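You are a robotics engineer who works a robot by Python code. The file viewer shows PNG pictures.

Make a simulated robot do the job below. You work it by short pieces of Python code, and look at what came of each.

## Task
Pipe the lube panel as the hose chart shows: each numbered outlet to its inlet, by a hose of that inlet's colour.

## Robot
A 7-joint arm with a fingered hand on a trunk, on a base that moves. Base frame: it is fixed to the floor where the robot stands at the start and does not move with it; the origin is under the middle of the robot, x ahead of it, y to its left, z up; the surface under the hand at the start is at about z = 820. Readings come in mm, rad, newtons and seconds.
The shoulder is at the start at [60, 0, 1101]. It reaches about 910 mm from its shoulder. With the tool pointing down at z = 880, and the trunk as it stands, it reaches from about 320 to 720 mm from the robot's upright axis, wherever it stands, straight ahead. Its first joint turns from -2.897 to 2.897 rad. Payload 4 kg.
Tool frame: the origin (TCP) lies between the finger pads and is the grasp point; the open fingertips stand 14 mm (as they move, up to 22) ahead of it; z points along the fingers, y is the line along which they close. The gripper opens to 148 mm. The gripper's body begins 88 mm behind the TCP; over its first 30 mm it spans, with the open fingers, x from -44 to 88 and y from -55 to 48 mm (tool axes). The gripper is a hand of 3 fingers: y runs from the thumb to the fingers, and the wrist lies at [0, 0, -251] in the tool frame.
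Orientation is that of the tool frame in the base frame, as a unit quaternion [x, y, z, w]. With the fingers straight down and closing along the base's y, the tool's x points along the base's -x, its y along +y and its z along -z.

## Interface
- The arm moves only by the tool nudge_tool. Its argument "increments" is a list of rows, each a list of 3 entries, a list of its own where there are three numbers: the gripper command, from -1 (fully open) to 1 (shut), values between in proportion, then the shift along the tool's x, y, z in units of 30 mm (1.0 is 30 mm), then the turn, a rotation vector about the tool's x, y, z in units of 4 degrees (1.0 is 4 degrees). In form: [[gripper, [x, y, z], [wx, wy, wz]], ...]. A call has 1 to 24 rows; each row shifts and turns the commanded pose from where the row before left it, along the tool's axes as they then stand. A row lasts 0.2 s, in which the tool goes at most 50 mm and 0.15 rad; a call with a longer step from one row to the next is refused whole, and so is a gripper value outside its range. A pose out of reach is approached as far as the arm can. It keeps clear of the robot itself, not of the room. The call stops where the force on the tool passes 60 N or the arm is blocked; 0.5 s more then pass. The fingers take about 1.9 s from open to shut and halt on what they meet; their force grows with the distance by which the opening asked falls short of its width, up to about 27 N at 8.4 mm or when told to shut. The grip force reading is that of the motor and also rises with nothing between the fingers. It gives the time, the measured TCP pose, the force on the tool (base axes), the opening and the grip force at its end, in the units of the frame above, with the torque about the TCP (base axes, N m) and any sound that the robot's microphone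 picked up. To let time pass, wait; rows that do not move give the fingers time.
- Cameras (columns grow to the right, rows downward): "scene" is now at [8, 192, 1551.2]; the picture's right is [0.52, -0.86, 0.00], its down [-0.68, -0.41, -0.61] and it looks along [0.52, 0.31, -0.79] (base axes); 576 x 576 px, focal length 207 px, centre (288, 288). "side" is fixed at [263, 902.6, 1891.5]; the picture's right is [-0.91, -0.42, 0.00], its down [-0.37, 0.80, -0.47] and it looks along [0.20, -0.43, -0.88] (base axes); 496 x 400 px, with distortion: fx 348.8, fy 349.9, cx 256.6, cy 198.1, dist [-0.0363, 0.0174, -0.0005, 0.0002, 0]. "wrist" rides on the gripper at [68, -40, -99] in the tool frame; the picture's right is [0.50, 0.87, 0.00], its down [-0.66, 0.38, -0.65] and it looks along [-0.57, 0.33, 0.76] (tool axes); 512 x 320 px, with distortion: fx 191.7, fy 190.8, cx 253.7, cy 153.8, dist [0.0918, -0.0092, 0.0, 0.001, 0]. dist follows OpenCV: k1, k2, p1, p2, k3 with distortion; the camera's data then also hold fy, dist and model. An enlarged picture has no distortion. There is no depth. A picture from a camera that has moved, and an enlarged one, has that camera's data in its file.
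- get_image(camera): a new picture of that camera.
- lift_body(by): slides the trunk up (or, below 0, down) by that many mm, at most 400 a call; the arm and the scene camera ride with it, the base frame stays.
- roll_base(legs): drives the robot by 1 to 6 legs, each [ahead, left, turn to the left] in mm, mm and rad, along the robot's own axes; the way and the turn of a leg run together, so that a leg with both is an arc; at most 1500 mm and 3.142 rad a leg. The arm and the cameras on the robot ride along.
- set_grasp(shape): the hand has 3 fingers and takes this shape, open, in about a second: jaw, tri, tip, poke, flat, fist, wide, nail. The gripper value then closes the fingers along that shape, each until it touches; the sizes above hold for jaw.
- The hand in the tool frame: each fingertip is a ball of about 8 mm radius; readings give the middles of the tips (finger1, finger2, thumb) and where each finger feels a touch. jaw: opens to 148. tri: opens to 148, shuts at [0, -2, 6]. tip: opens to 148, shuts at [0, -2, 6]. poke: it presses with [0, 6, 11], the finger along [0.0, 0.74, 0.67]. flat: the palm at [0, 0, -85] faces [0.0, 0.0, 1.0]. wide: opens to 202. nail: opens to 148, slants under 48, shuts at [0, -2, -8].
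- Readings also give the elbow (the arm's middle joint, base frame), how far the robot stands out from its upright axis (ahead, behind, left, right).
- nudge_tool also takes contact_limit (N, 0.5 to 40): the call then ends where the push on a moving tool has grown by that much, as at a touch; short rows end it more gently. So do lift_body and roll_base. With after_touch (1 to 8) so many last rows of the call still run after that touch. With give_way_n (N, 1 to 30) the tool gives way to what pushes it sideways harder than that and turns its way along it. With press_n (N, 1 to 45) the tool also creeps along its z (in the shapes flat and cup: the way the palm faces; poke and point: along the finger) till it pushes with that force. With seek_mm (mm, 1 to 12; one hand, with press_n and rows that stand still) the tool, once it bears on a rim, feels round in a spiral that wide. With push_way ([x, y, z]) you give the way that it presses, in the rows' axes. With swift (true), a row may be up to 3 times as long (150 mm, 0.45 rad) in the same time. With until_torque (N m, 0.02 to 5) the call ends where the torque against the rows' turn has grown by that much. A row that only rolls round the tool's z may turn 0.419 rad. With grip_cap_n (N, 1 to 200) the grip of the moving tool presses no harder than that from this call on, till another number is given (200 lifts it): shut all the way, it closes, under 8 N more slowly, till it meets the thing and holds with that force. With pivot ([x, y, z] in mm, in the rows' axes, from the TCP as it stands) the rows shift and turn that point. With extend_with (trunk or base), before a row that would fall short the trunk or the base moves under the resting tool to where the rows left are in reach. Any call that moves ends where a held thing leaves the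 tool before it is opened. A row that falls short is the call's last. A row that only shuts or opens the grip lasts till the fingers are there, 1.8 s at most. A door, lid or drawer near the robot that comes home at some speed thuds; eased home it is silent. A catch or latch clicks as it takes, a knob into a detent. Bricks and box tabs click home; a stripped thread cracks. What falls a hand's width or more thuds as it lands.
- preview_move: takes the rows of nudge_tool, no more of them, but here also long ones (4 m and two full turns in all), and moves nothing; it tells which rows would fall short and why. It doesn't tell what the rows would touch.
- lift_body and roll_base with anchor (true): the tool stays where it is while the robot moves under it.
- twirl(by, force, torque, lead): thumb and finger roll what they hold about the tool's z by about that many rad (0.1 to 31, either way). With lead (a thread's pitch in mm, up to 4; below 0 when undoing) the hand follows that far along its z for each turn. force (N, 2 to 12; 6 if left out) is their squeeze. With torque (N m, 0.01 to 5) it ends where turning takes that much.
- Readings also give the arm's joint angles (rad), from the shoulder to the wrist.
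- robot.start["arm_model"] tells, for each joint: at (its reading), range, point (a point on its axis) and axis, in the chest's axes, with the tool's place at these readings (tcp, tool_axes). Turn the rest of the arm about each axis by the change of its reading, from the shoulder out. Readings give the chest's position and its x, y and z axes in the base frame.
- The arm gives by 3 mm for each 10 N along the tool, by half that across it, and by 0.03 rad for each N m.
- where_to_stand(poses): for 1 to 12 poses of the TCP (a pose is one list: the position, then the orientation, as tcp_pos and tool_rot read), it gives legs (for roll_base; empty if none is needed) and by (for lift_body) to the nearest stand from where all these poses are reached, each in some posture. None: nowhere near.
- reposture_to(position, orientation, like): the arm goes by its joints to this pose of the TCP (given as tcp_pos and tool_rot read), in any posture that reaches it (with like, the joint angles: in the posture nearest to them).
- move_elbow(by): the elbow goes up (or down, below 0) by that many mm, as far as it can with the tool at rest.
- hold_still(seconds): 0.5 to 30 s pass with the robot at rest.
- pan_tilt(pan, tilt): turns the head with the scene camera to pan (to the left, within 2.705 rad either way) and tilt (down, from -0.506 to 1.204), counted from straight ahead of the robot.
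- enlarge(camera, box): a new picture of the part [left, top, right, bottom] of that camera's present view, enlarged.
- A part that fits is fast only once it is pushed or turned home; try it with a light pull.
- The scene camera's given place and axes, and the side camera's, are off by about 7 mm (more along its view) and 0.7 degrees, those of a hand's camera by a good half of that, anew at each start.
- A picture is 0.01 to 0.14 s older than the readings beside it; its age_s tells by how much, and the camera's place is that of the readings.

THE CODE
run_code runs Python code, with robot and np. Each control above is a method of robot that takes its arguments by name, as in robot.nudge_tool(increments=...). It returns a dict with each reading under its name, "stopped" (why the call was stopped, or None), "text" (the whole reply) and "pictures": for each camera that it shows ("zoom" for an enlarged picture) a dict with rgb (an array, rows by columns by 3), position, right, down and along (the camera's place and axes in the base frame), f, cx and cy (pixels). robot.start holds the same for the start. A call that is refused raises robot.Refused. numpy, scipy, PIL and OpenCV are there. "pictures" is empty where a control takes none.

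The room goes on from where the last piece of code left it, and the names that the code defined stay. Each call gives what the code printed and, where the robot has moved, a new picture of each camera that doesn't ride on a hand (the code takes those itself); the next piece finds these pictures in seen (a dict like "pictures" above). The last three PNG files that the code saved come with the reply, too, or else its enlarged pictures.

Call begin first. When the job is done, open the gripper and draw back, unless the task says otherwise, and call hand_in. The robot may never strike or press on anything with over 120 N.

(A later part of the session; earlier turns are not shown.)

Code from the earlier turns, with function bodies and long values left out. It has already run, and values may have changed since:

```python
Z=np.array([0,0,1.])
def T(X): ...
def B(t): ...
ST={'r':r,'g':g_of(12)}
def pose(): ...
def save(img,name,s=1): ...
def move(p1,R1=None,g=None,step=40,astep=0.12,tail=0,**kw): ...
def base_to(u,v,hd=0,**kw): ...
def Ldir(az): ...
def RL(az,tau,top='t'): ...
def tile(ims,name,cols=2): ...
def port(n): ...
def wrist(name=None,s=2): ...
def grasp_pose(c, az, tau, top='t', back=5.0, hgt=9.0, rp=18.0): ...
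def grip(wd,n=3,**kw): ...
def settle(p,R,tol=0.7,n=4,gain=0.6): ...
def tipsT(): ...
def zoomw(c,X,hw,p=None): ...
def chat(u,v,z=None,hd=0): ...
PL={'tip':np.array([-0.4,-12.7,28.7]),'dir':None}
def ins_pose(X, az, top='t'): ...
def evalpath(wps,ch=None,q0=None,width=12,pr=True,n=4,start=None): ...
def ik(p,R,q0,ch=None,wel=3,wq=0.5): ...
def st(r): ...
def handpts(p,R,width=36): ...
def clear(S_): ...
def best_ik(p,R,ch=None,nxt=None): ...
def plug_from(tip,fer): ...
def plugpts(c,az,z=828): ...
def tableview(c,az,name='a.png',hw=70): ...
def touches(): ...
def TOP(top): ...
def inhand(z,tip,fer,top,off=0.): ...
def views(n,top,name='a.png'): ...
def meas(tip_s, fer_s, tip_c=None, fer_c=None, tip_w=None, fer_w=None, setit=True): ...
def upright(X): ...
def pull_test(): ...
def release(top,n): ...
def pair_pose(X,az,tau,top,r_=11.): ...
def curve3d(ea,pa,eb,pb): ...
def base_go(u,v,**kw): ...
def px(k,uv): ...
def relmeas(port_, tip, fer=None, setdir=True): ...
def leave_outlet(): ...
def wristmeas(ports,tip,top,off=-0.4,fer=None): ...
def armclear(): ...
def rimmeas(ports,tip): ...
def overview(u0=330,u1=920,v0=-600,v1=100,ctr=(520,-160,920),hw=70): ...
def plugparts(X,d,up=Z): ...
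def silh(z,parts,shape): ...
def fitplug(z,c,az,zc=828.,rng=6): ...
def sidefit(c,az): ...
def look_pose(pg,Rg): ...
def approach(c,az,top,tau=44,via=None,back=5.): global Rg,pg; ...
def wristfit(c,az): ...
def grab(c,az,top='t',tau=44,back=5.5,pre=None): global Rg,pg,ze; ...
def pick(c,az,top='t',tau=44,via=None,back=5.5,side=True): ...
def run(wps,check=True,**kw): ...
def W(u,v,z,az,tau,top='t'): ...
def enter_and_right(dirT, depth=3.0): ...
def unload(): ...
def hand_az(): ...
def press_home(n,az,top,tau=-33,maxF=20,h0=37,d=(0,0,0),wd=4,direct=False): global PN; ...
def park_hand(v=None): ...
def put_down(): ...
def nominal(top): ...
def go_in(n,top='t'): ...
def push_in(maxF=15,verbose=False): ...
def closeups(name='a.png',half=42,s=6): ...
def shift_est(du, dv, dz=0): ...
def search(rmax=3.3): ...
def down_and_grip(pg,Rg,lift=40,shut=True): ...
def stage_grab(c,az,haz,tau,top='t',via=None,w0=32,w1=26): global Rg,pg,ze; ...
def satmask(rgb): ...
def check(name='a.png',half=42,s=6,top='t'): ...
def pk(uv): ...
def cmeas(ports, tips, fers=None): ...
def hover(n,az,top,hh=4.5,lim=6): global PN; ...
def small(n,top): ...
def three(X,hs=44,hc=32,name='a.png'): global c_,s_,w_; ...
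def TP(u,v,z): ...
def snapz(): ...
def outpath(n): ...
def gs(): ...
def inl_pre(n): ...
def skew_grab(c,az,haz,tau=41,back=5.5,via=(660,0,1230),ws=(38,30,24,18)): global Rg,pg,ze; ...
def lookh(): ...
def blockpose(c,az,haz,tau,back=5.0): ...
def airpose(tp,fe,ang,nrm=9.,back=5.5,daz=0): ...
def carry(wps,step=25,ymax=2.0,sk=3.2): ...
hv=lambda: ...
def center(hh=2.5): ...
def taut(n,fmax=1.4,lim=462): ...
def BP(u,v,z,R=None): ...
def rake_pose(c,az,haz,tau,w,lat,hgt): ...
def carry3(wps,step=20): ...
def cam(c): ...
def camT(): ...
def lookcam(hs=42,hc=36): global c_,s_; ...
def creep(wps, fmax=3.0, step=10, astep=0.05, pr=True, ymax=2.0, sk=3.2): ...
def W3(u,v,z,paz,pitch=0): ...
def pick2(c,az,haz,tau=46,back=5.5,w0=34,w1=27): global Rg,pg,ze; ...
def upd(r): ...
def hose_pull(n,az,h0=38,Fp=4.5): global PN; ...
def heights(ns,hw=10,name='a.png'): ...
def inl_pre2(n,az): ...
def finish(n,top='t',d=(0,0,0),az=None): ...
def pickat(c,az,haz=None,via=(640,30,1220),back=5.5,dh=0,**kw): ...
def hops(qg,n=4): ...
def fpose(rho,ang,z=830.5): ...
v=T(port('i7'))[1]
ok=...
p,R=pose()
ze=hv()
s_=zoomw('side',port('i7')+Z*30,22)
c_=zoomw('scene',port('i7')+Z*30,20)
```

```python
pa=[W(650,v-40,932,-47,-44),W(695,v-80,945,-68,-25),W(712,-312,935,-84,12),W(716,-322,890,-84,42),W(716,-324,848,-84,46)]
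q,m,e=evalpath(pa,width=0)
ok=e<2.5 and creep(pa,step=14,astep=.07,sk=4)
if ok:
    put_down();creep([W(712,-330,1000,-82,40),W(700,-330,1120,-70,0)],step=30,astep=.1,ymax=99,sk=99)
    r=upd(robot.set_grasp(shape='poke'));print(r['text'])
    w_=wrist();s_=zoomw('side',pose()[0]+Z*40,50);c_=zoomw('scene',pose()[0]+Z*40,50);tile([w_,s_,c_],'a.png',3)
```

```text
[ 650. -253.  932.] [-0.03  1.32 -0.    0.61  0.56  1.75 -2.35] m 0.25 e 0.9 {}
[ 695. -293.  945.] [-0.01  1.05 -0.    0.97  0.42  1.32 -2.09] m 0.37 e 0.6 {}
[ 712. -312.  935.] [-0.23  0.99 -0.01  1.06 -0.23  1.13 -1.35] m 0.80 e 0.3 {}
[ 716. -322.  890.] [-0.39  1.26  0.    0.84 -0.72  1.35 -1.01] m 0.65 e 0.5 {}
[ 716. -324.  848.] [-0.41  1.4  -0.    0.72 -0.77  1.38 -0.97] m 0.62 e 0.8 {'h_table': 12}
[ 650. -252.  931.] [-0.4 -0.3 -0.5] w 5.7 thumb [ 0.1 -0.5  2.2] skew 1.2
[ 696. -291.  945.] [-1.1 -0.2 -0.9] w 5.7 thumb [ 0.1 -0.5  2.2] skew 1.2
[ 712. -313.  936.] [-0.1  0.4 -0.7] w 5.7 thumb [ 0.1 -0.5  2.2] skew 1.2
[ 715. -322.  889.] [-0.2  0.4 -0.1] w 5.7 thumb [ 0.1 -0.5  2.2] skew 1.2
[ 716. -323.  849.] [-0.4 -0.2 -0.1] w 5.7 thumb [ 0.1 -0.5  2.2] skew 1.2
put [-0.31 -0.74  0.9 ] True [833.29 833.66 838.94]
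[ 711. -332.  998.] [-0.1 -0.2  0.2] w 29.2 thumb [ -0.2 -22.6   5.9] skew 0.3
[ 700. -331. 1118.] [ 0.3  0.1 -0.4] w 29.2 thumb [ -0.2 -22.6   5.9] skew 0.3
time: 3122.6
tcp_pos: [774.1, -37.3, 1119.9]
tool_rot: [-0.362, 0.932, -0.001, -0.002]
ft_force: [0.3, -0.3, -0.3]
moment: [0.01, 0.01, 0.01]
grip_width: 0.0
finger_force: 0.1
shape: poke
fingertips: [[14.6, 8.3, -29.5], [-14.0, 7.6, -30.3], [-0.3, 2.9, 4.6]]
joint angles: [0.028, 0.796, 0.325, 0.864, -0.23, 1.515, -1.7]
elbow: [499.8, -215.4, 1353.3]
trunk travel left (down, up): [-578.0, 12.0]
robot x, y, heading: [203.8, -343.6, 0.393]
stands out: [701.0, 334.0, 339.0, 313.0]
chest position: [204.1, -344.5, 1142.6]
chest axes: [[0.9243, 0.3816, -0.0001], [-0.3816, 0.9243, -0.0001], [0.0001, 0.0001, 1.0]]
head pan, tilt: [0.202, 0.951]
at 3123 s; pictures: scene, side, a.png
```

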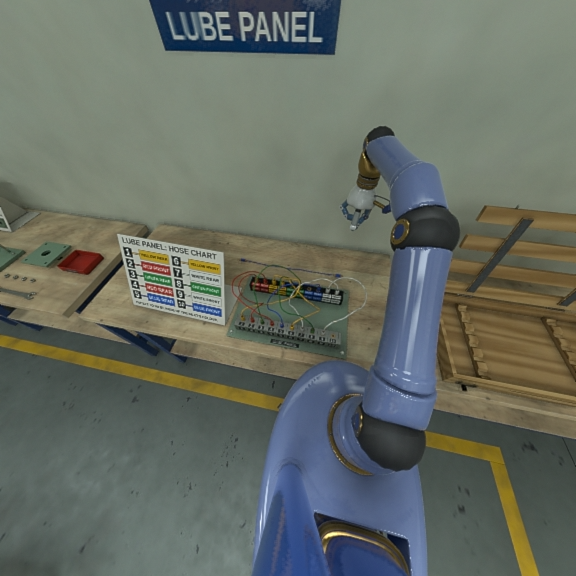

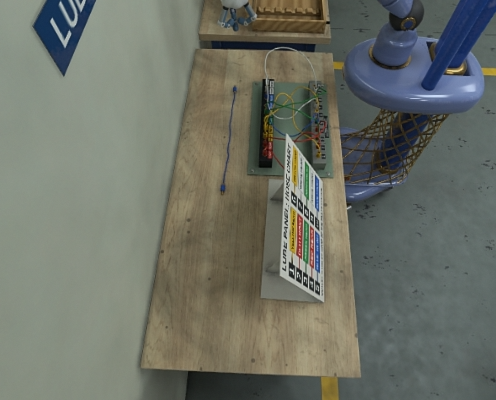

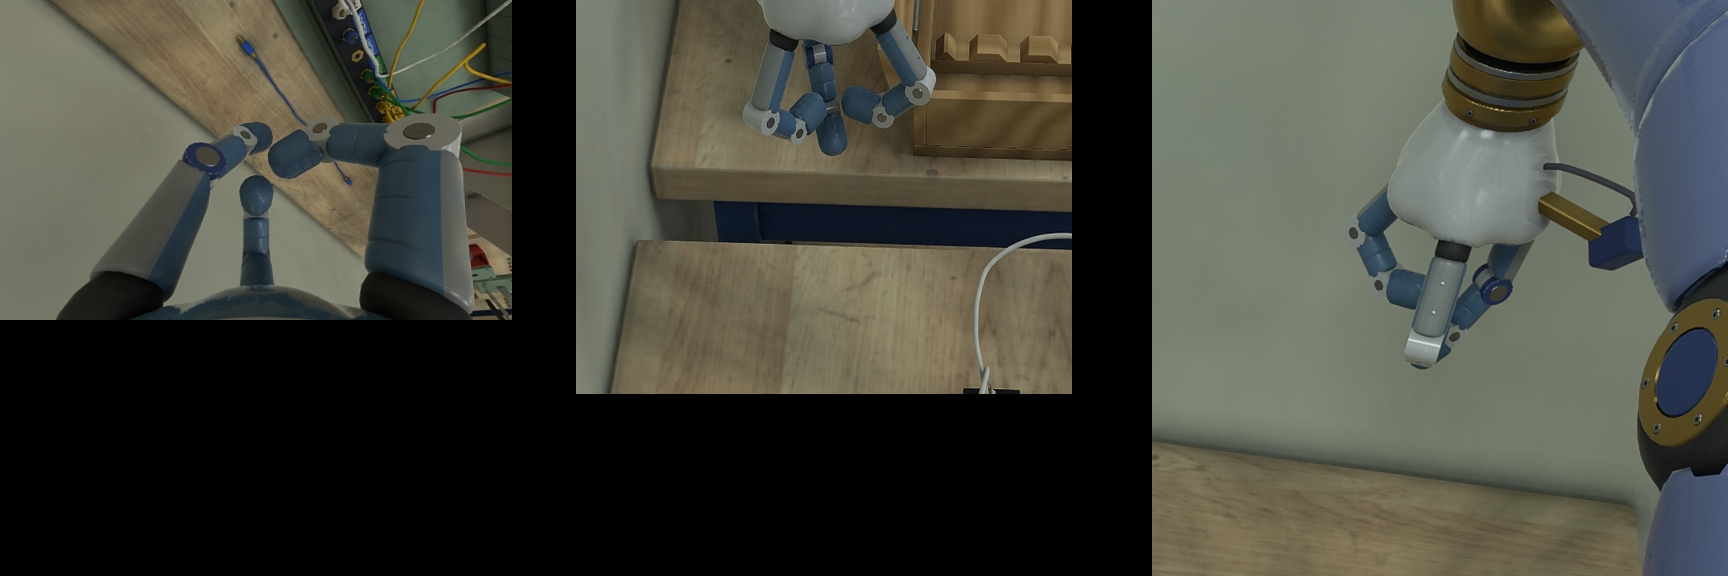

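```python
th=np.array([-0.3,2.9,4.6])
def PK(u,v,z,az,tau=-45):
    R=RL(az,tau);return B([u,v,z])-R@th,R
e2=zoomw('side',port('i7')+Z*50,24);e1=zoomw('scene',port('i7')+Z*50,24);tile([e2,e1],'b.png',2)
pa=[PK(670,-275,1000,-64,-30),PK(640,-250,930,-55),PK(620,-238,889,-44),PK(596,-221,889,-34),PK(576,-211,889,-28)]
q,m,e=evalpath(pa,width=0)
if e<2.5:
    ok=creep(pa[:3],step=18,ymax=99,sk=99) and creep(pa[3:],step=5,fmax=2.5,ymax=99,sk=99)
    print(tipsT());three(T(port('i7'))+[0,-10,45],24,22)
```

```text
[ 672. -279. 1003.] [-0.01  0.96 -0.    1.    0.47  1.45 -2.14] m 0.54 e 0.3 {}
[ 643. -255.  931.] [ 0.    1.19 -0.    0.88  0.62  1.59 -2.35] m 0.42 e 0.5 {}
[ 624. -242.  890.] [-0.05  1.31 -0.    0.77  0.54  1.64 -2.45] m 0.36 e 0.6 {'h_iblock': 11, 'h_plugs': 10}
[ 600. -224.  890.] [-0.12  1.31  0.    0.78  0.48  1.69 -2.53] m 0.32 e 0.6 {'h_iblock': 1, 'h_plugs': -4}
[ 581. -214.  890.] [-0.16  1.28 -0.    0.84  0.44  1.68 -2.6 ] m 0.32 e 0.6 {'h_iblock': 1, 'h_plugs': -3}
[ 672. -282. 1002.] [ 1.1 -0.4 -0.8] w 0.0 thumb [0.1 0.6 6.3] skew -1.0
[ 644. -253.  930.] [-0.6  0.2 -0.5] w 0.0 thumb [0.1 0.6 6.3] skew -1.0
[ 626. -242.  891.] [ 1.3 -0.2  0.4] w 0.0 thumb [0.1 0.6 6.3] skew -1.0
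[ 598. -224.  890.] [-0.2 -0.5 -0.9] w 0.0 thumb [0.1 0.6 6.3] skew -1.0
[ 580. -215.  892.] [ 0.6 -0.   0.8] w 0.0 thumb [0.1 0.6 6.3] skew -0.7
[[ 586.79 -237.38  920.86]
 [ 602.65 -208.2   921.78]
 [ 576.03 -213.13  887.46]]
at 3138 s; pictures: scene, side, b.png, a.png
```

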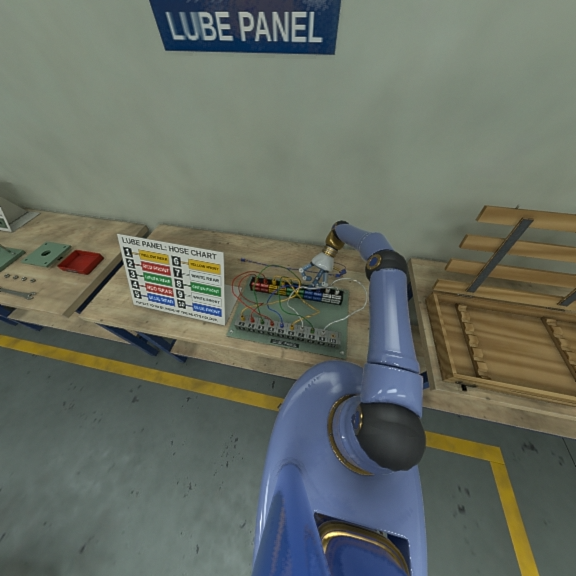

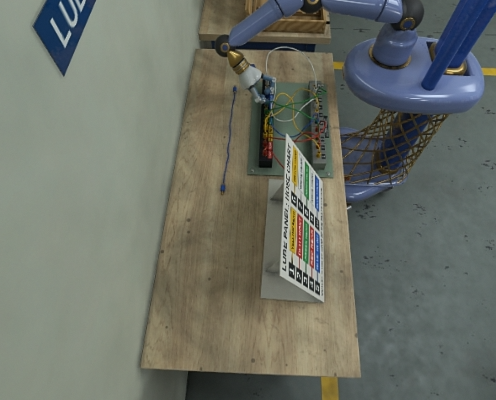

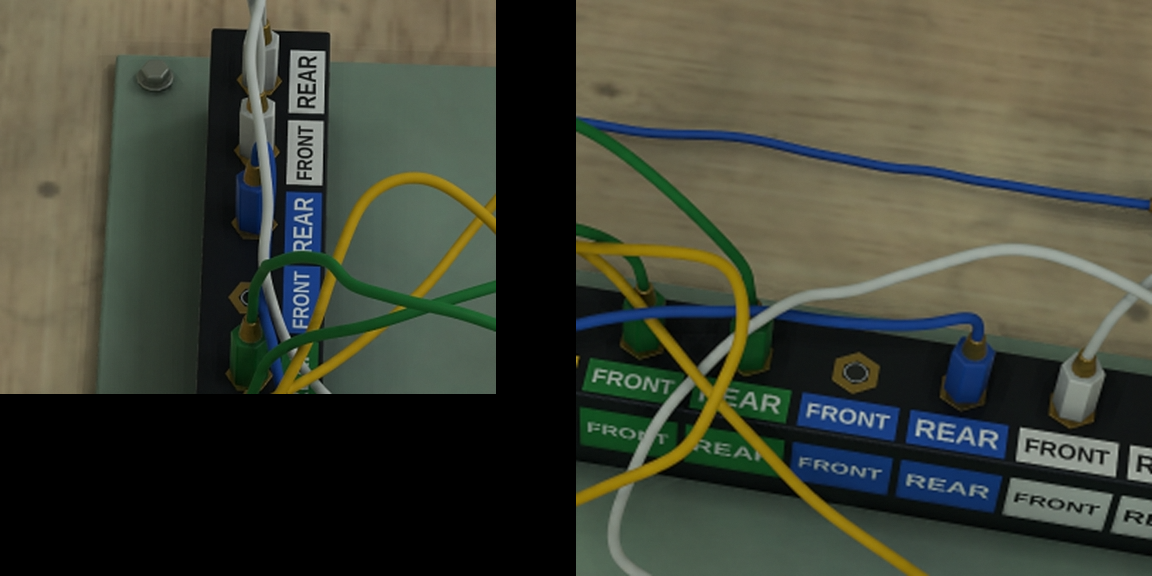

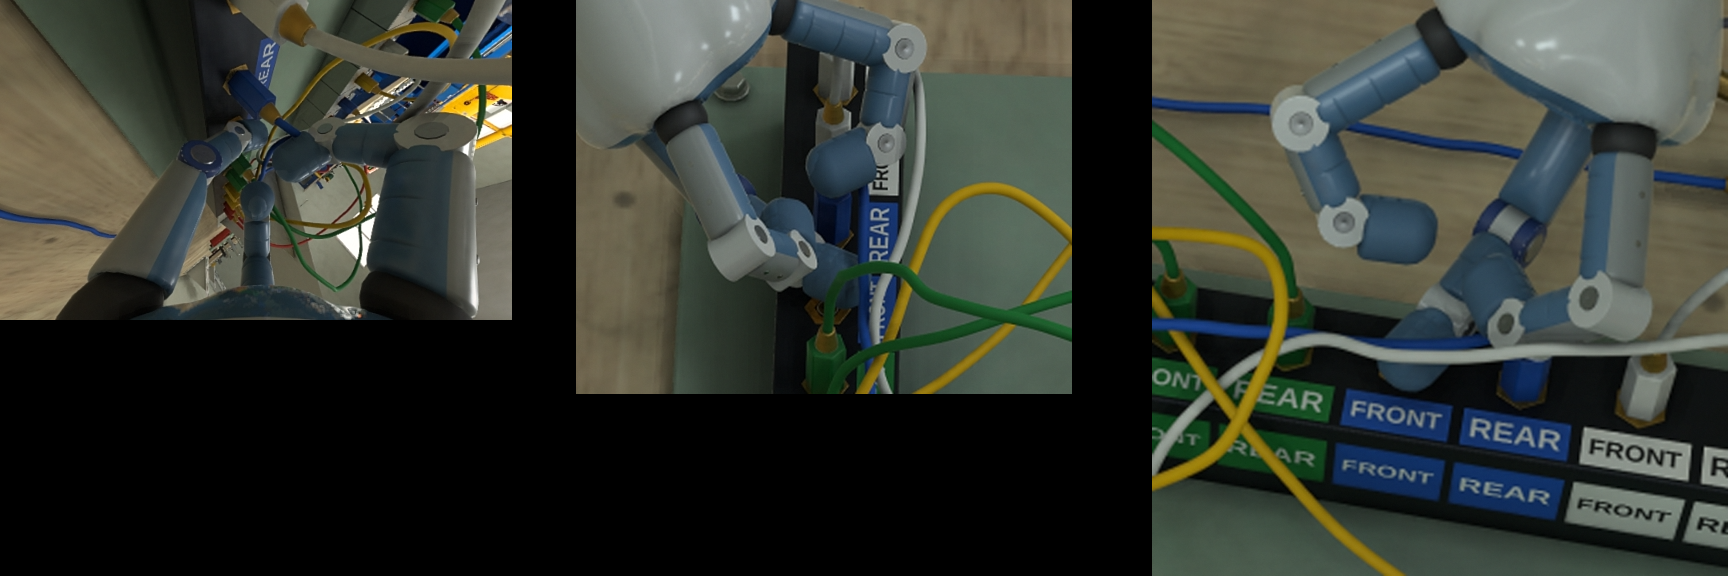

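```python
ok=creep([PK(572,-209,895,-27),PK(563,-207,899,-26),PK(561,-209,925,-26)],step=4,fmax=3,ymax=99,sk=99)
print(tipsT());three(T(port('i7'))+[-10,-10,55],26,24)
```

```text
[ 577. -210.  894.] [ 0.6  0.2 -0.3] w 0.0 thumb [0.1 0.6 6.3] skew -0.7
[ 567. -209.  899.] [-0.   0.8 -0.7] w 0.0 thumb [0.1 0.6 6.3] skew -0.7
[ 567. -211.  926.] [-0.3  0.8 -1. ] w 0.0 thumb [0.1 0.6 6.3] skew -0.7
[[ 574.34 -233.05  954.62]
 [ 589.14 -203.33  955.97]
 [ 562.67 -208.7   921.59]]
at 3144 s; pictures: scene, side, a.png
```

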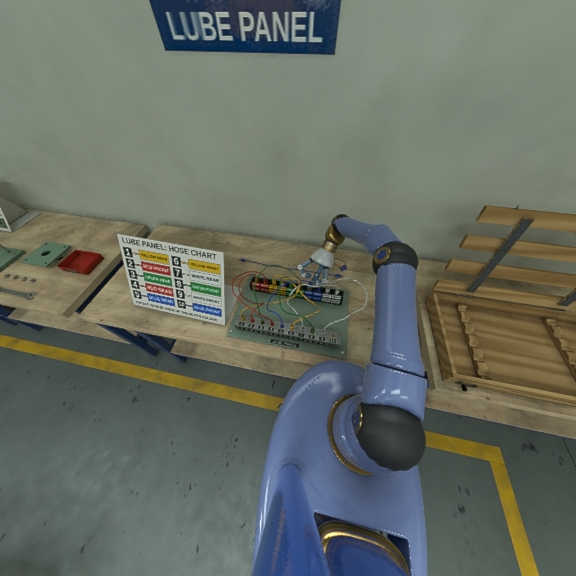

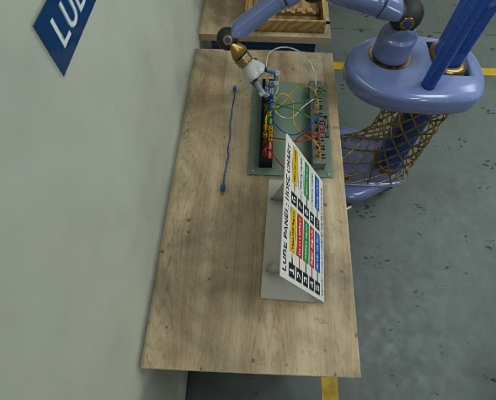

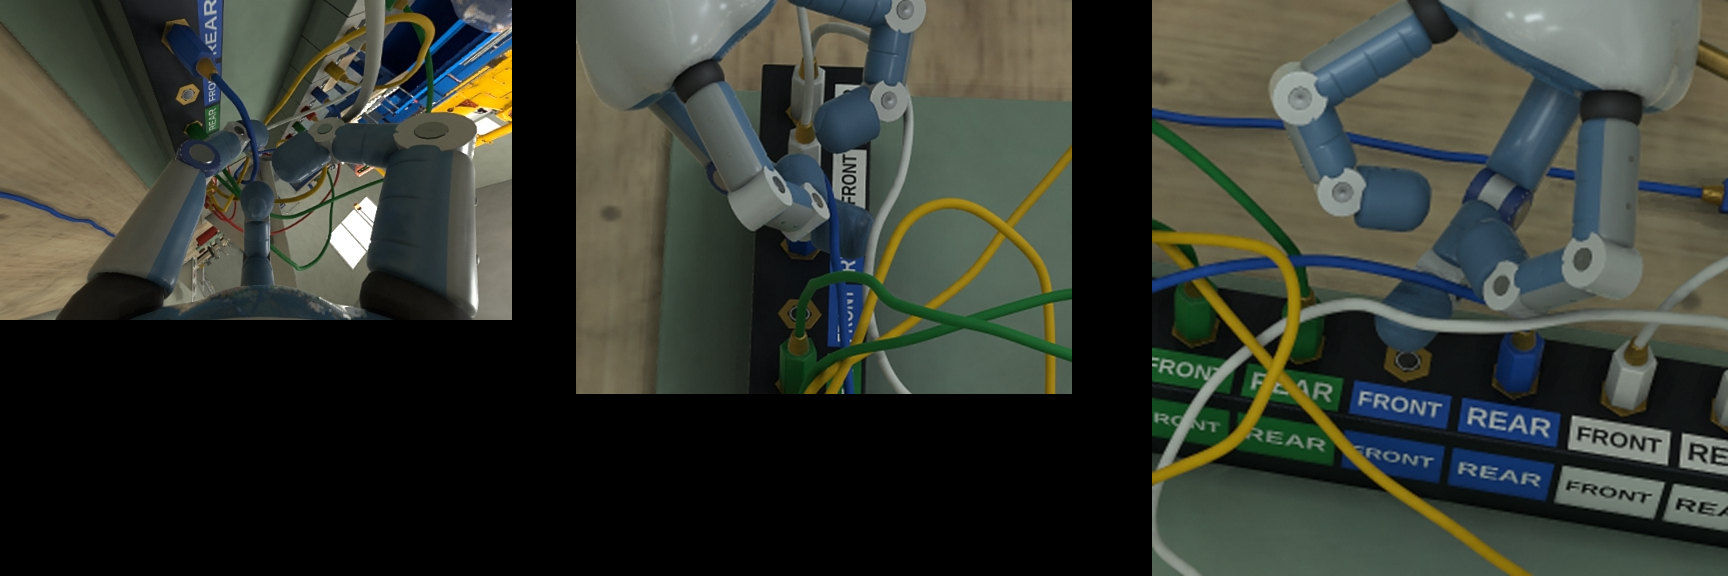

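```python
ok=creep([PK(560,-220,948,-26),PK(560,-236,968,-26),PK(560,-250,978,-26)],step=4,fmax=3,ymax=99,sk=99)
print(tipsT());three(T(port('i7'))+[-10,-10,75],32,30)
```

```text
[ 564. -223.  947.] [-0.4 -1.  -1. ] w 0.0 thumb [0.1 0.6 6.3] skew -0.7
[ 565. -240.  969.] [-0.1  0.3 -1. ] w 0.0 thumb [0.1 0.6 6.3] skew -0.7
[ 564. -253.  978.] [ 0.7  0.9 -0.6] w 0.0 thumb [ 0.2 -1.4  5.6] skew -0.7
[[ 570.75 -275.57 1007.42]
 [ 585.57 -245.86 1008.71]
 [ 560.88 -252.26  973.35]]
at 3153 s; pictures: scene, side, a.png
```

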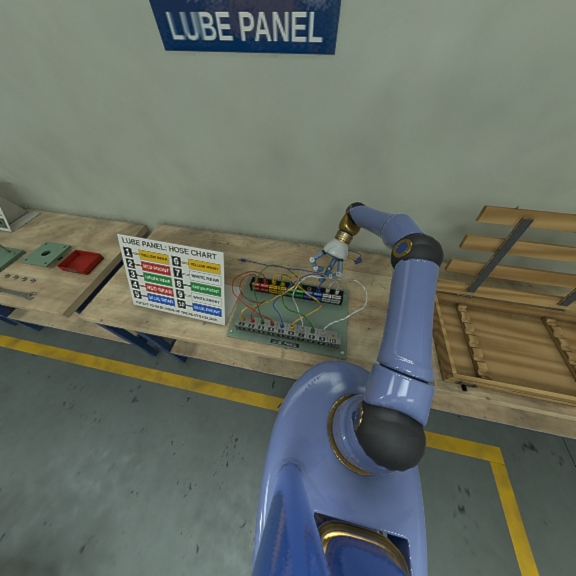

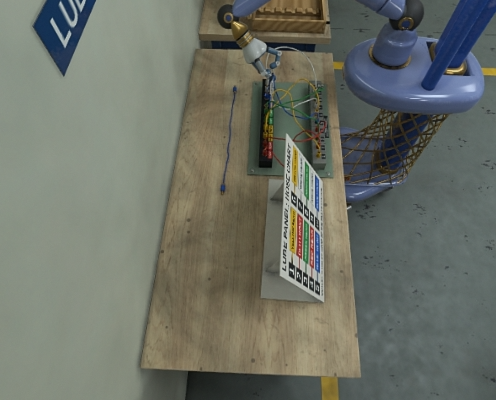

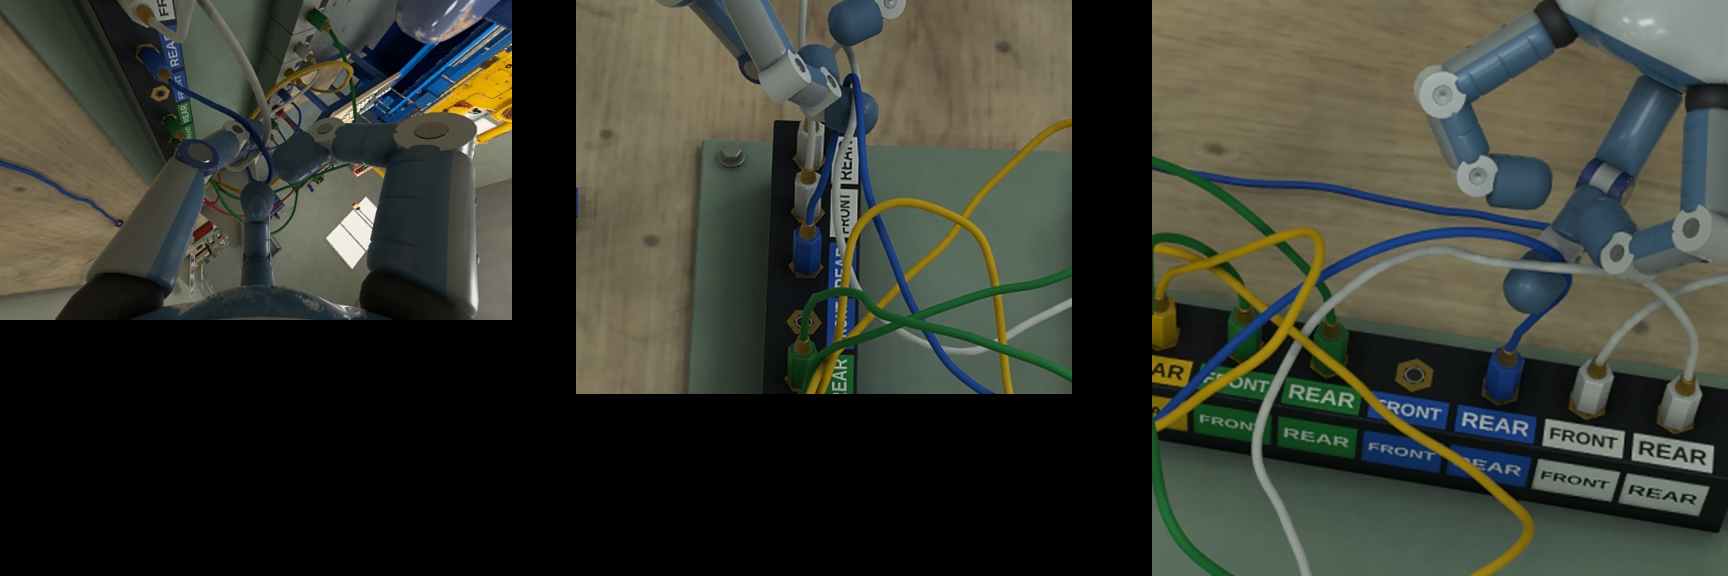

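```python
ok=creep([PK(562,-243,958,-27),PK(590,-252,942,-32),PK(628,-275,940,-46),PK(665,-290,990,-62,-32),PK(690,-310,1110,-72,0)],step=7,fmax=3,ymax=99,sk=99)
e2=zoomw('side',port('i7')+Z*50,26);e1=zoomw('scene',port('i7')+Z*50,26);tile([e2,e1],'b.png',2)
```

```text
[ 566. -243.  959.] [ 0.3 -0.1 -0.2] w 0.0 thumb [ 0.3 -0.4  5.6] skew -0.7
[ 593. -254.  944.] [ 0.4 -0.4  0.7] w 0.0 thumb [ 0.3 -0.4  5.6] skew -0.7
[ 634. -278.  941.] [-0.3  0.4  0.2] w 0.0 thumb [ 0.3 -0.4  5.6] skew -1.4
[ 668. -296.  991.] [0.3 0.1 0.1] w 0.0 thumb [ 0.3 -0.4  5.6] skew -1.4
[ 691. -310. 1115.] [ 0.4 -0.7 -1.3] w 0.0 thumb [ 0.3 -0.4  5.6] skew -1.4
at 3174 s; pictures: scene, side, b.png
```

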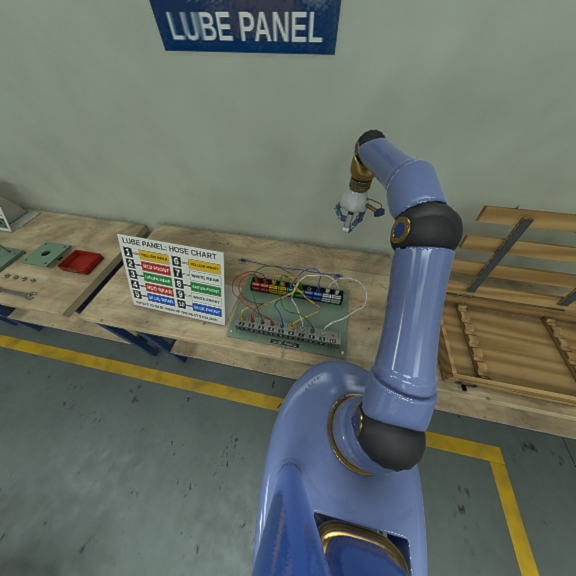

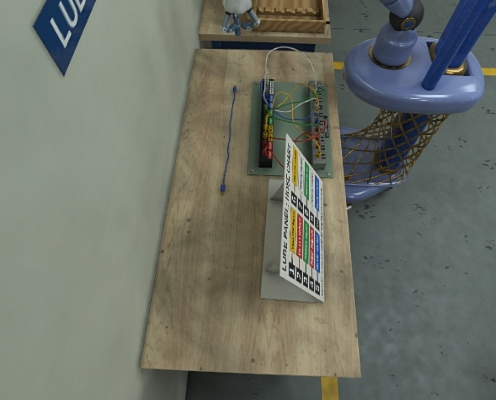

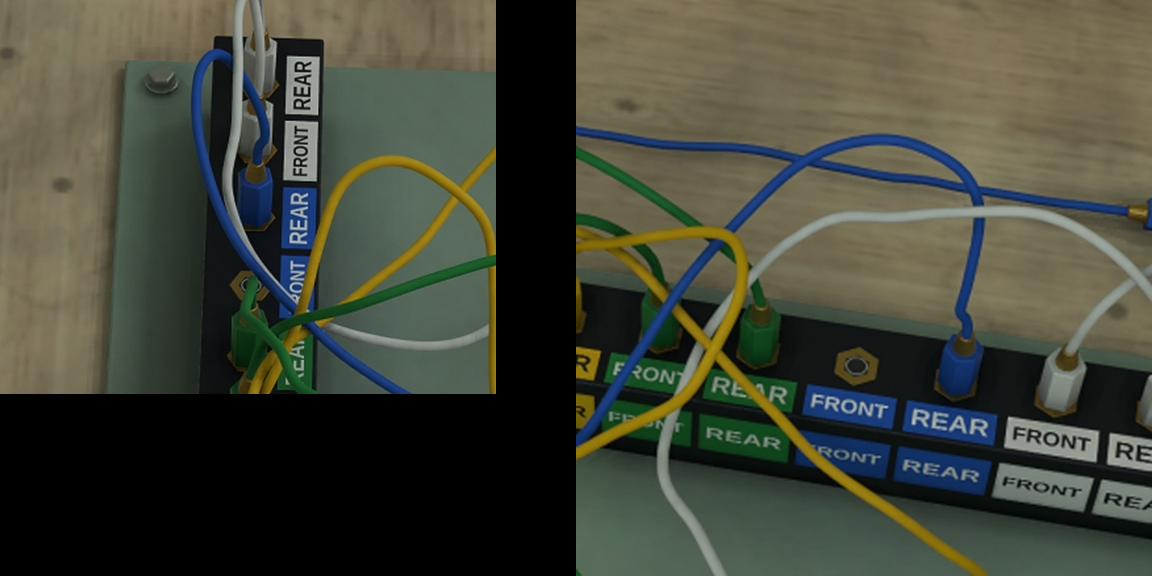

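```python
r=upd(robot.set_grasp(shape='jaw'));ST['g']=-1.;grip(40,3,grip_cap_n=15);print(ST['r']['shape'],ST['r']['fingertips'])
e2=zoomw('side',B([718,-335,828]),20);save(e2['rgb'],'b.png')
c,az=sidefit([718,-333],-84);haz=az
pg,Rg=grasp_pose(c,haz,46,'t',back=5.5,hgt=8.5)
q,m,e=evalpath([W(715,-335,1100,haz,46),(pg+Z*130,Rg),(pg,Rg)],width=27)
if e<2.5:
    creep([W(715,-335,1100,haz,46),(pg+Z*130,Rg)],step=25,astep=.1,ymax=99,sk=99);pick2(c,az,haz,back=5.5,w0=32,w1=25)
```

```text
jaw [[24.5, 14.9, 6.4], [-23.7, 13.0, 6.5], [0.0, -27.8, 6.5]]
side fit [ 719.27 -330.5 ] -87.0 q 0.46
[ 715. -335. 1100.] [-0.39  1.05 -0.01  0.64 -0.75  1.72 -1.25] m 0.29 e 0.5 {}
[ 719. -327.  970.] [-0.4   1.21 -0.    0.73 -0.74  1.55 -1.07] m 0.34 e 0.6 {}
[ 719. -327.  840.] [-0.4   1.49 -0.    0.56 -0.75  1.46 -0.99] m 0.50 e 1.3 {'h_table': -1}
[ 715. -334. 1098.] [-0.6  0.  -0.3] w 40.7 thumb [  0.  -27.8   6.5] skew 1.9
[ 716. -327.  969.] [-0.3  0.8  0.9] w 40.7 thumb [  0.  -27.8   6.5] skew 1.9
[ 719. -327.  880.] [-0.4   1.39 -0.    0.66 -0.75  1.47 -1.  ] m 0.50 e 0.9 {}
[ 719. -327.  840.] [-0.4   1.49 -0.    0.56 -0.75  1.46 -0.99] m 0.52 e 1.3 {'h_table': 0}
wrist fit [ 718.18 -329.28] -88.4 q 0.69 shift [-1.08  1.22]
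(array([ 1.7, -0.2,  0.7]), np.float64(0.4))
down [ 2.32  0.62 -1.34] [-0.38 -0.92  2.7 ] tips z [828.93 827.74 849.23]
held w 4.8 thumb [-0.8 -1.7  3. ] skew 1.0 14.9 None
at 3203 s; pictures: scene, side, b.png, a.png
```

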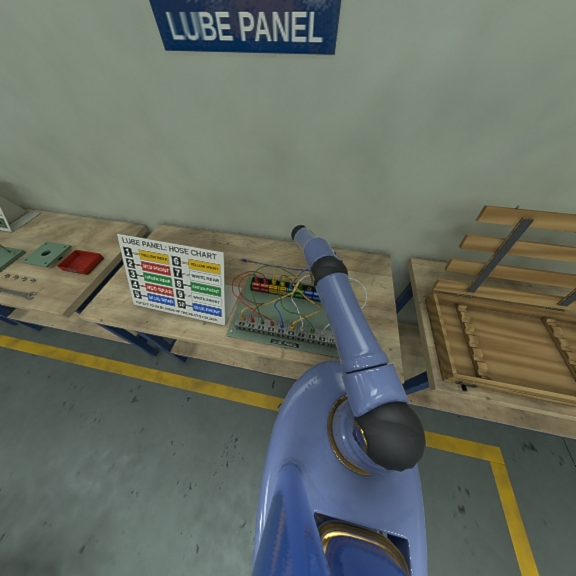

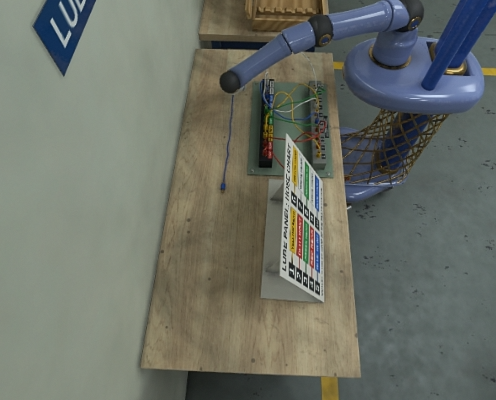

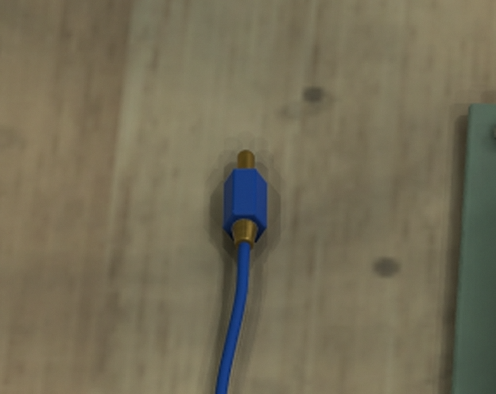

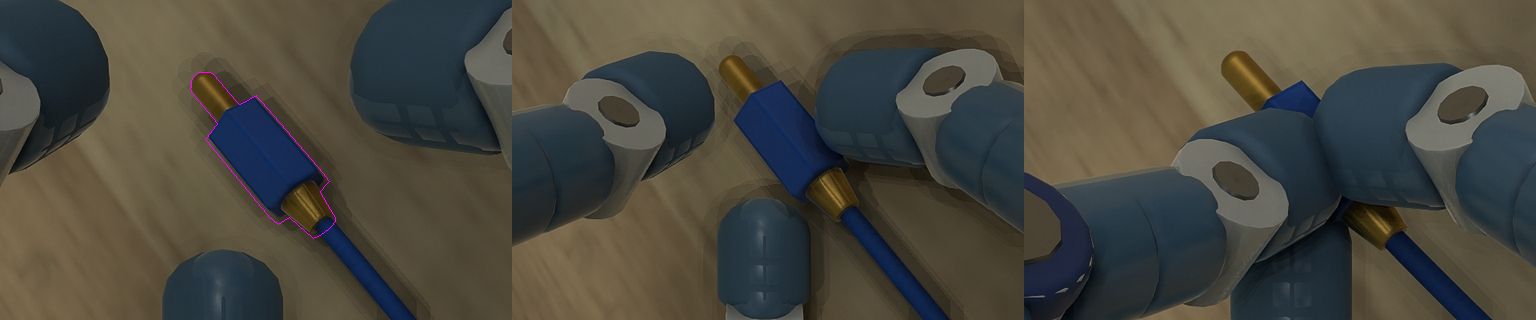

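```python
PL['tip'],PL['dir']=inhand(ze,(211,62),(371,238),'t',off=0.)
v=T(port('i7'))[1]
ok=creep([W(716,-320,900,-86,38),W(710,-310,935,-84,10)],step=18,astep=.08)
if ok:
    base_to(60,-360,anchor=True);print(gs())
    pa=[W(690,v-75,940,-66,-25),W(645,v-35,920,-46,-43),ins_pose(port('i7')+Z*8+Ldir(-20)*22,-34,'t'),ins_pose(port('i7')+Z*7+Ldir(-20)*8,-29,'t')]
    q,m,e=evalpath(pa+[ins_pose(port('i7')-Z*12,-28,'t')],width=0)
    ok=e<2.5 and creep(pa[:2],step=14,astep=.07) and creep(pa[2:],step=6,astep=.04)
if ok:
    PN=port('i7');p1,R1=ins_pose(PN+Z*4.5,-28,'t');move(p1,R1,step=3);settle(p1,R1,tol=.9,n=3);check();print(gs())
```

```text
tip [  0.   -12.95  28.93] len 41.7 angle 44.0
[ 717. -320.  900.] [ 0.2  0.  -1.4] w 4.8 thumb [ 0.1 -0.8  2.8] skew 1.0
[ 710. -311.  936.] [ 0.   0.1 -0.6] w 4.8 thumb [ 0.1 -0.8  2.8] skew 1.0
base (array([  59.82, -360.97, 1142.8 ]), np.float64(0.01850027610646402)) None [189.5, -306.6, 0.39]
w 4.8 thumb [ 0.1 -0.8  2.8] skew 1.0
[ 690. -288.  940.] [ 0.04  1.04  0.    1.    0.4   1.32 -2.17] m 0.69 e 0.3 {}
[ 645. -248.  920.] [ 0.02  1.29  0.    0.71  0.51  1.71 -2.43] m 0.30 e 0.7 {}
[ 615. -227.  909.] [-0.05  1.34  0.    0.66  0.46  1.8  -2.54] m 0.20 e 0.8 {'h_plugs': 13}
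[ 603. -221.  908.] [-0.08  1.32  0.    0.7   0.42  1.81 -2.6 ] m 0.20 e 0.8 {'h_plugs': 10}
[ 595. -218.  889.] [-0.09  1.33  0.    0.74  0.41  1.76 -2.63] m 0.21 e 0.7 {'h_iblock': -1, 'h_plugs': -1}
[ 688. -289.  942.] [0.6 0.9 0.7] w 4.8 thumb [ 0.1 -0.8  2.8] skew 1.0
[ 645. -249.  921.] [-0.2 -0.  -0.7] w 4.8 thumb [ 0.1 -0.8  2.8] skew 1.0
[ 615. -230.  910.] [0.2 0.1 1.1] w 4.8 thumb [ 0.1 -0.8  2.8] skew 1.0
[ 602. -221.  908.] [-1.   0.4 -0.3] w 4.6 thumb [ 0.1 -0.8  2.8] skew 1.0
tip est [ 0.59 -0.06  4.93] F [ 0.9 -0.7 -0.7]
  tips [[10.1, 5.5, 5.3], [-10.5, 4.5, 5.1], [0.1, -0.8, 2.8]] touch [[6.2, 6.6, 9.5], [-6.0, 5.5, 10.8], None] []
w 4.5 thumb [ 0.1 -0.8  2.8] skew 1.0
at 3224 s; pictures: scene, side, a.png
```

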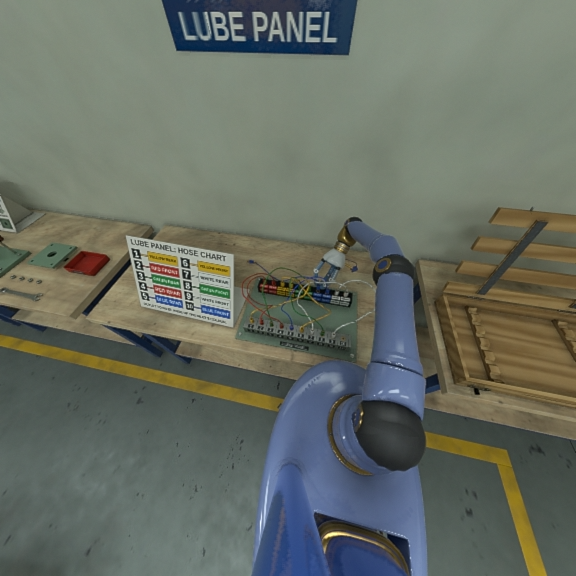

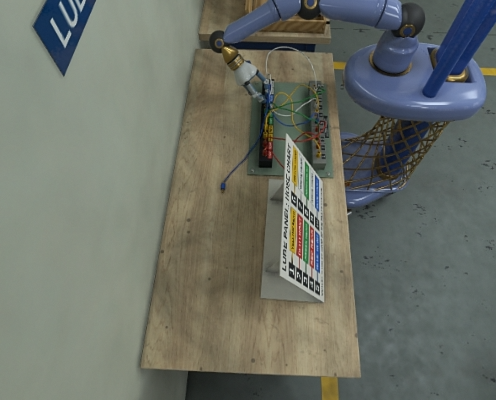

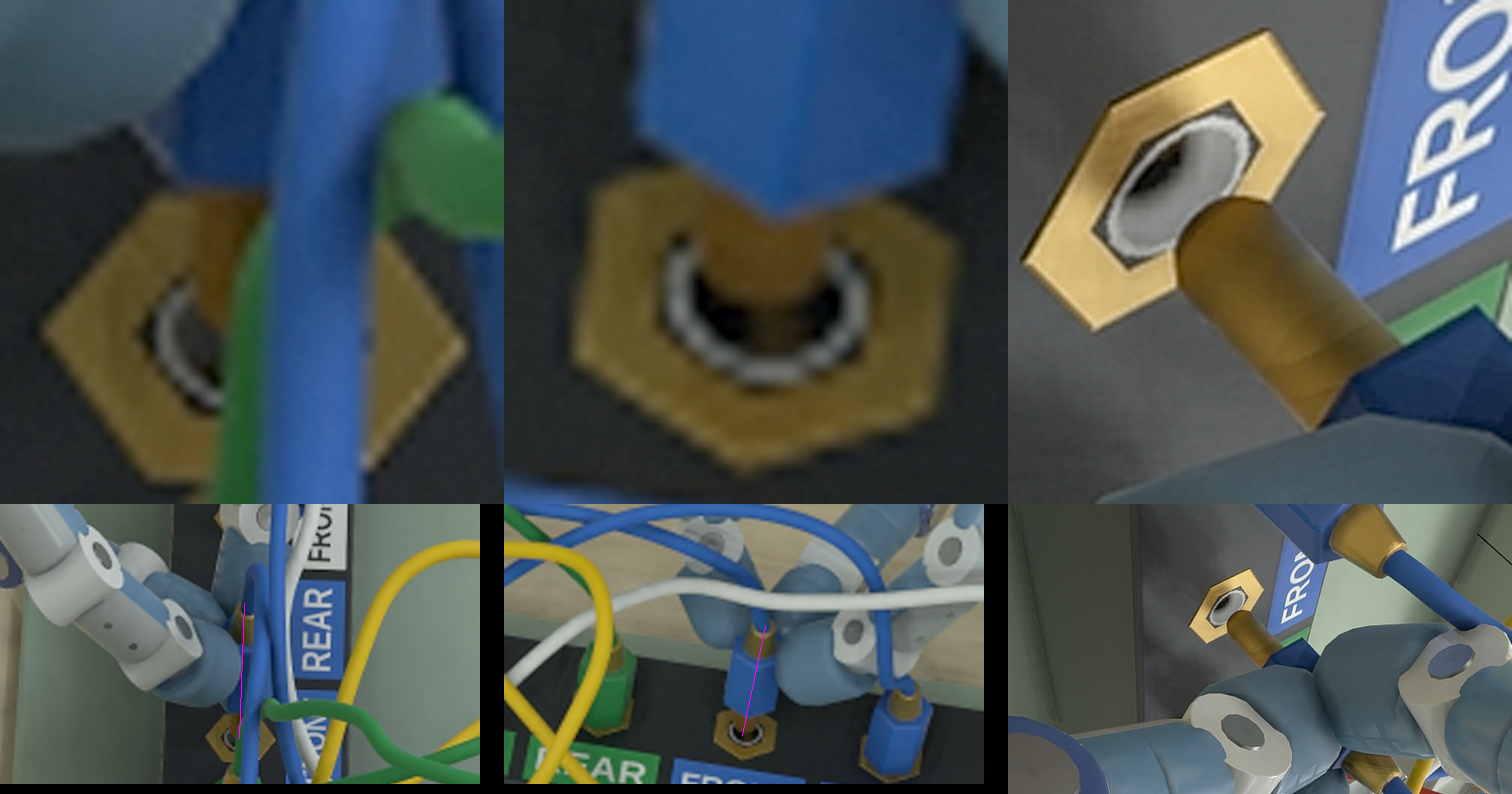

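```python
cmeas([(252,338),(766,302),(1178,186)],[(763,262),(1224,243)],[(245,612),(761,625)])
center(2.0);check();print(gs())
```

```text
tip [-0.18  0.52  3.46] [0.1, 0.1] was [ 0.59 -0.06  4.93]
fer [-0.11  1.61 46.96] [0.14, 0.14] len 43.5 dir [-0.   -0.03 -1.  ]
centre [ 0.04 -0.31  1.64] 1
tip est [ 0.08 -0.22  1.64] F [0.48 0.12 0.  ]
  tips [[10.1, 5.5, 5.3], [-10.5, 4.5, 5.1], [0.1, -0.8, 2.8]] touch [[5.0, 5.7, 10.5], [-7.8, 5.4, 9.8], None] []
w 4.5 thumb [ 0.1 -0.8  2.8] skew 1.0
at 3226 s; pictures: scene, side, a.png
```

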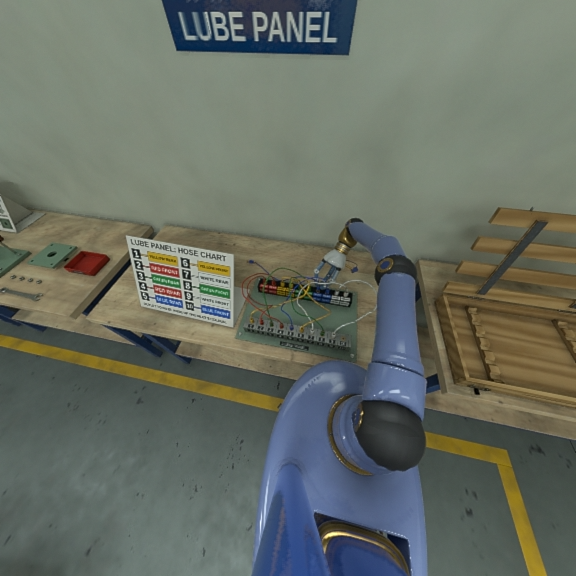

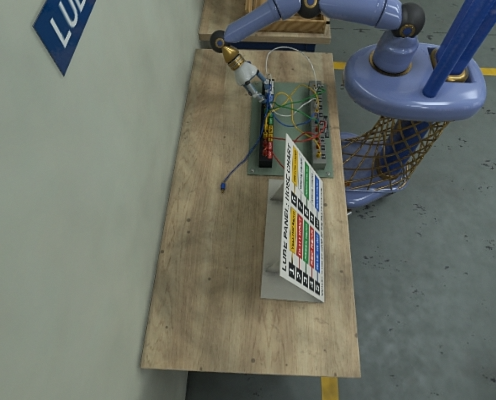

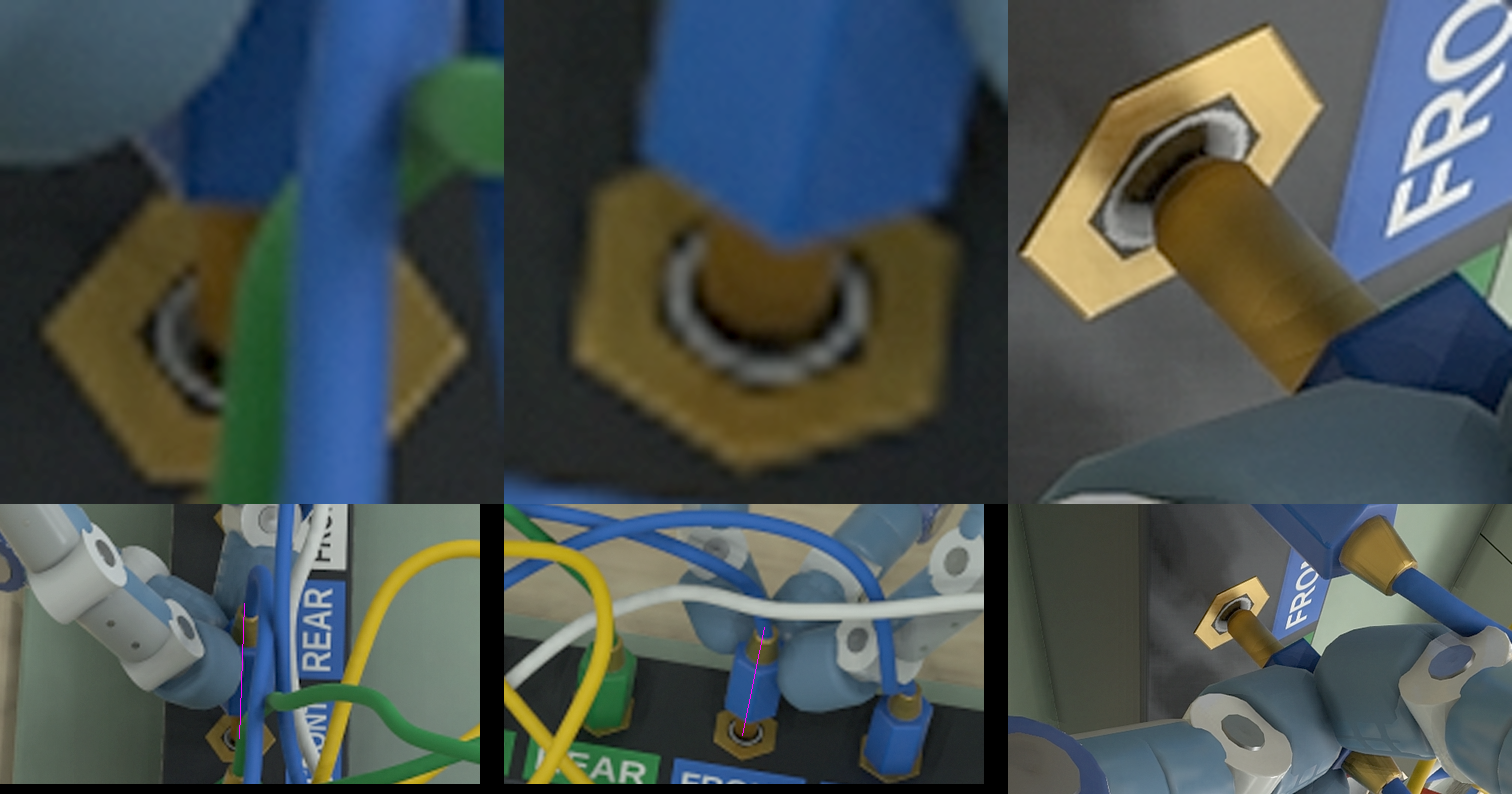

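```python
cmeas([(252,338),(766,302),(1176,179)],[(770,290),(1202,205)])
finish('i7','t',az=-28)
```

```text
tip [-0.41  0.12  1.63] [0.2, 0.2] was [ 0.08 -0.22  1.64]
nosnap 1.6:0.6 1.4:1.6 -0.8:1.3 -0.7:2.4 -2.0:2.2 -1.9:3.5 -2.2:3.0 -4.5:4.6 -4.9:5.1 -5.8:4.7 -8.4:6.3 -8.2:7.7 -10.7:9.2 -10.8:10.6 -12.9:11.9 -12.8:12.2 -13.9:14.0 [  1.08  -0.48 -13.88] [ 1.5  1.  14. ]
released i7 [0.04 0.09 0.6 ] None
(array([-1.1, -0.5, -0. ]), np.float64(0.3)) [ 0.81 -0.66  0.  ]
  [heard snap at 3254.8]
heard snap [ 0.29  2.8  11.4 ]
38.7:3.8 38.2:3.8 37.3:6.3 35.6:6.2 34.3:6.4 34.5:6.0 33.0:6.3 32.5:8.4 31.9:10.4 30.9:12.1 30.1:9.6 29.8:11.4 [ 0.29  2.8  11.4 ]
  tips [[8.6, 4.8, 6.2], [-8.9, 4.7, 5.5], [-0.1, -10.0, 6.3]] touch [[3.5, 4.0, 7.7], [-5.2, 3.3, 8.8], [0.4, -4.0, 9.0]] ['heard: snap']
i7 pressed ['o7', 'i10', 'i9', 'o9', 'i4', 'o1', 'i3', 'o6', 'i8', 'o5', 'i1', 'i5', 'o8', 'o2', 'i6', 'o3', 'i2', 'o4', 'i7'] {'plugs': 99}
at 3260 s; pictures: scene, side, a.png
```

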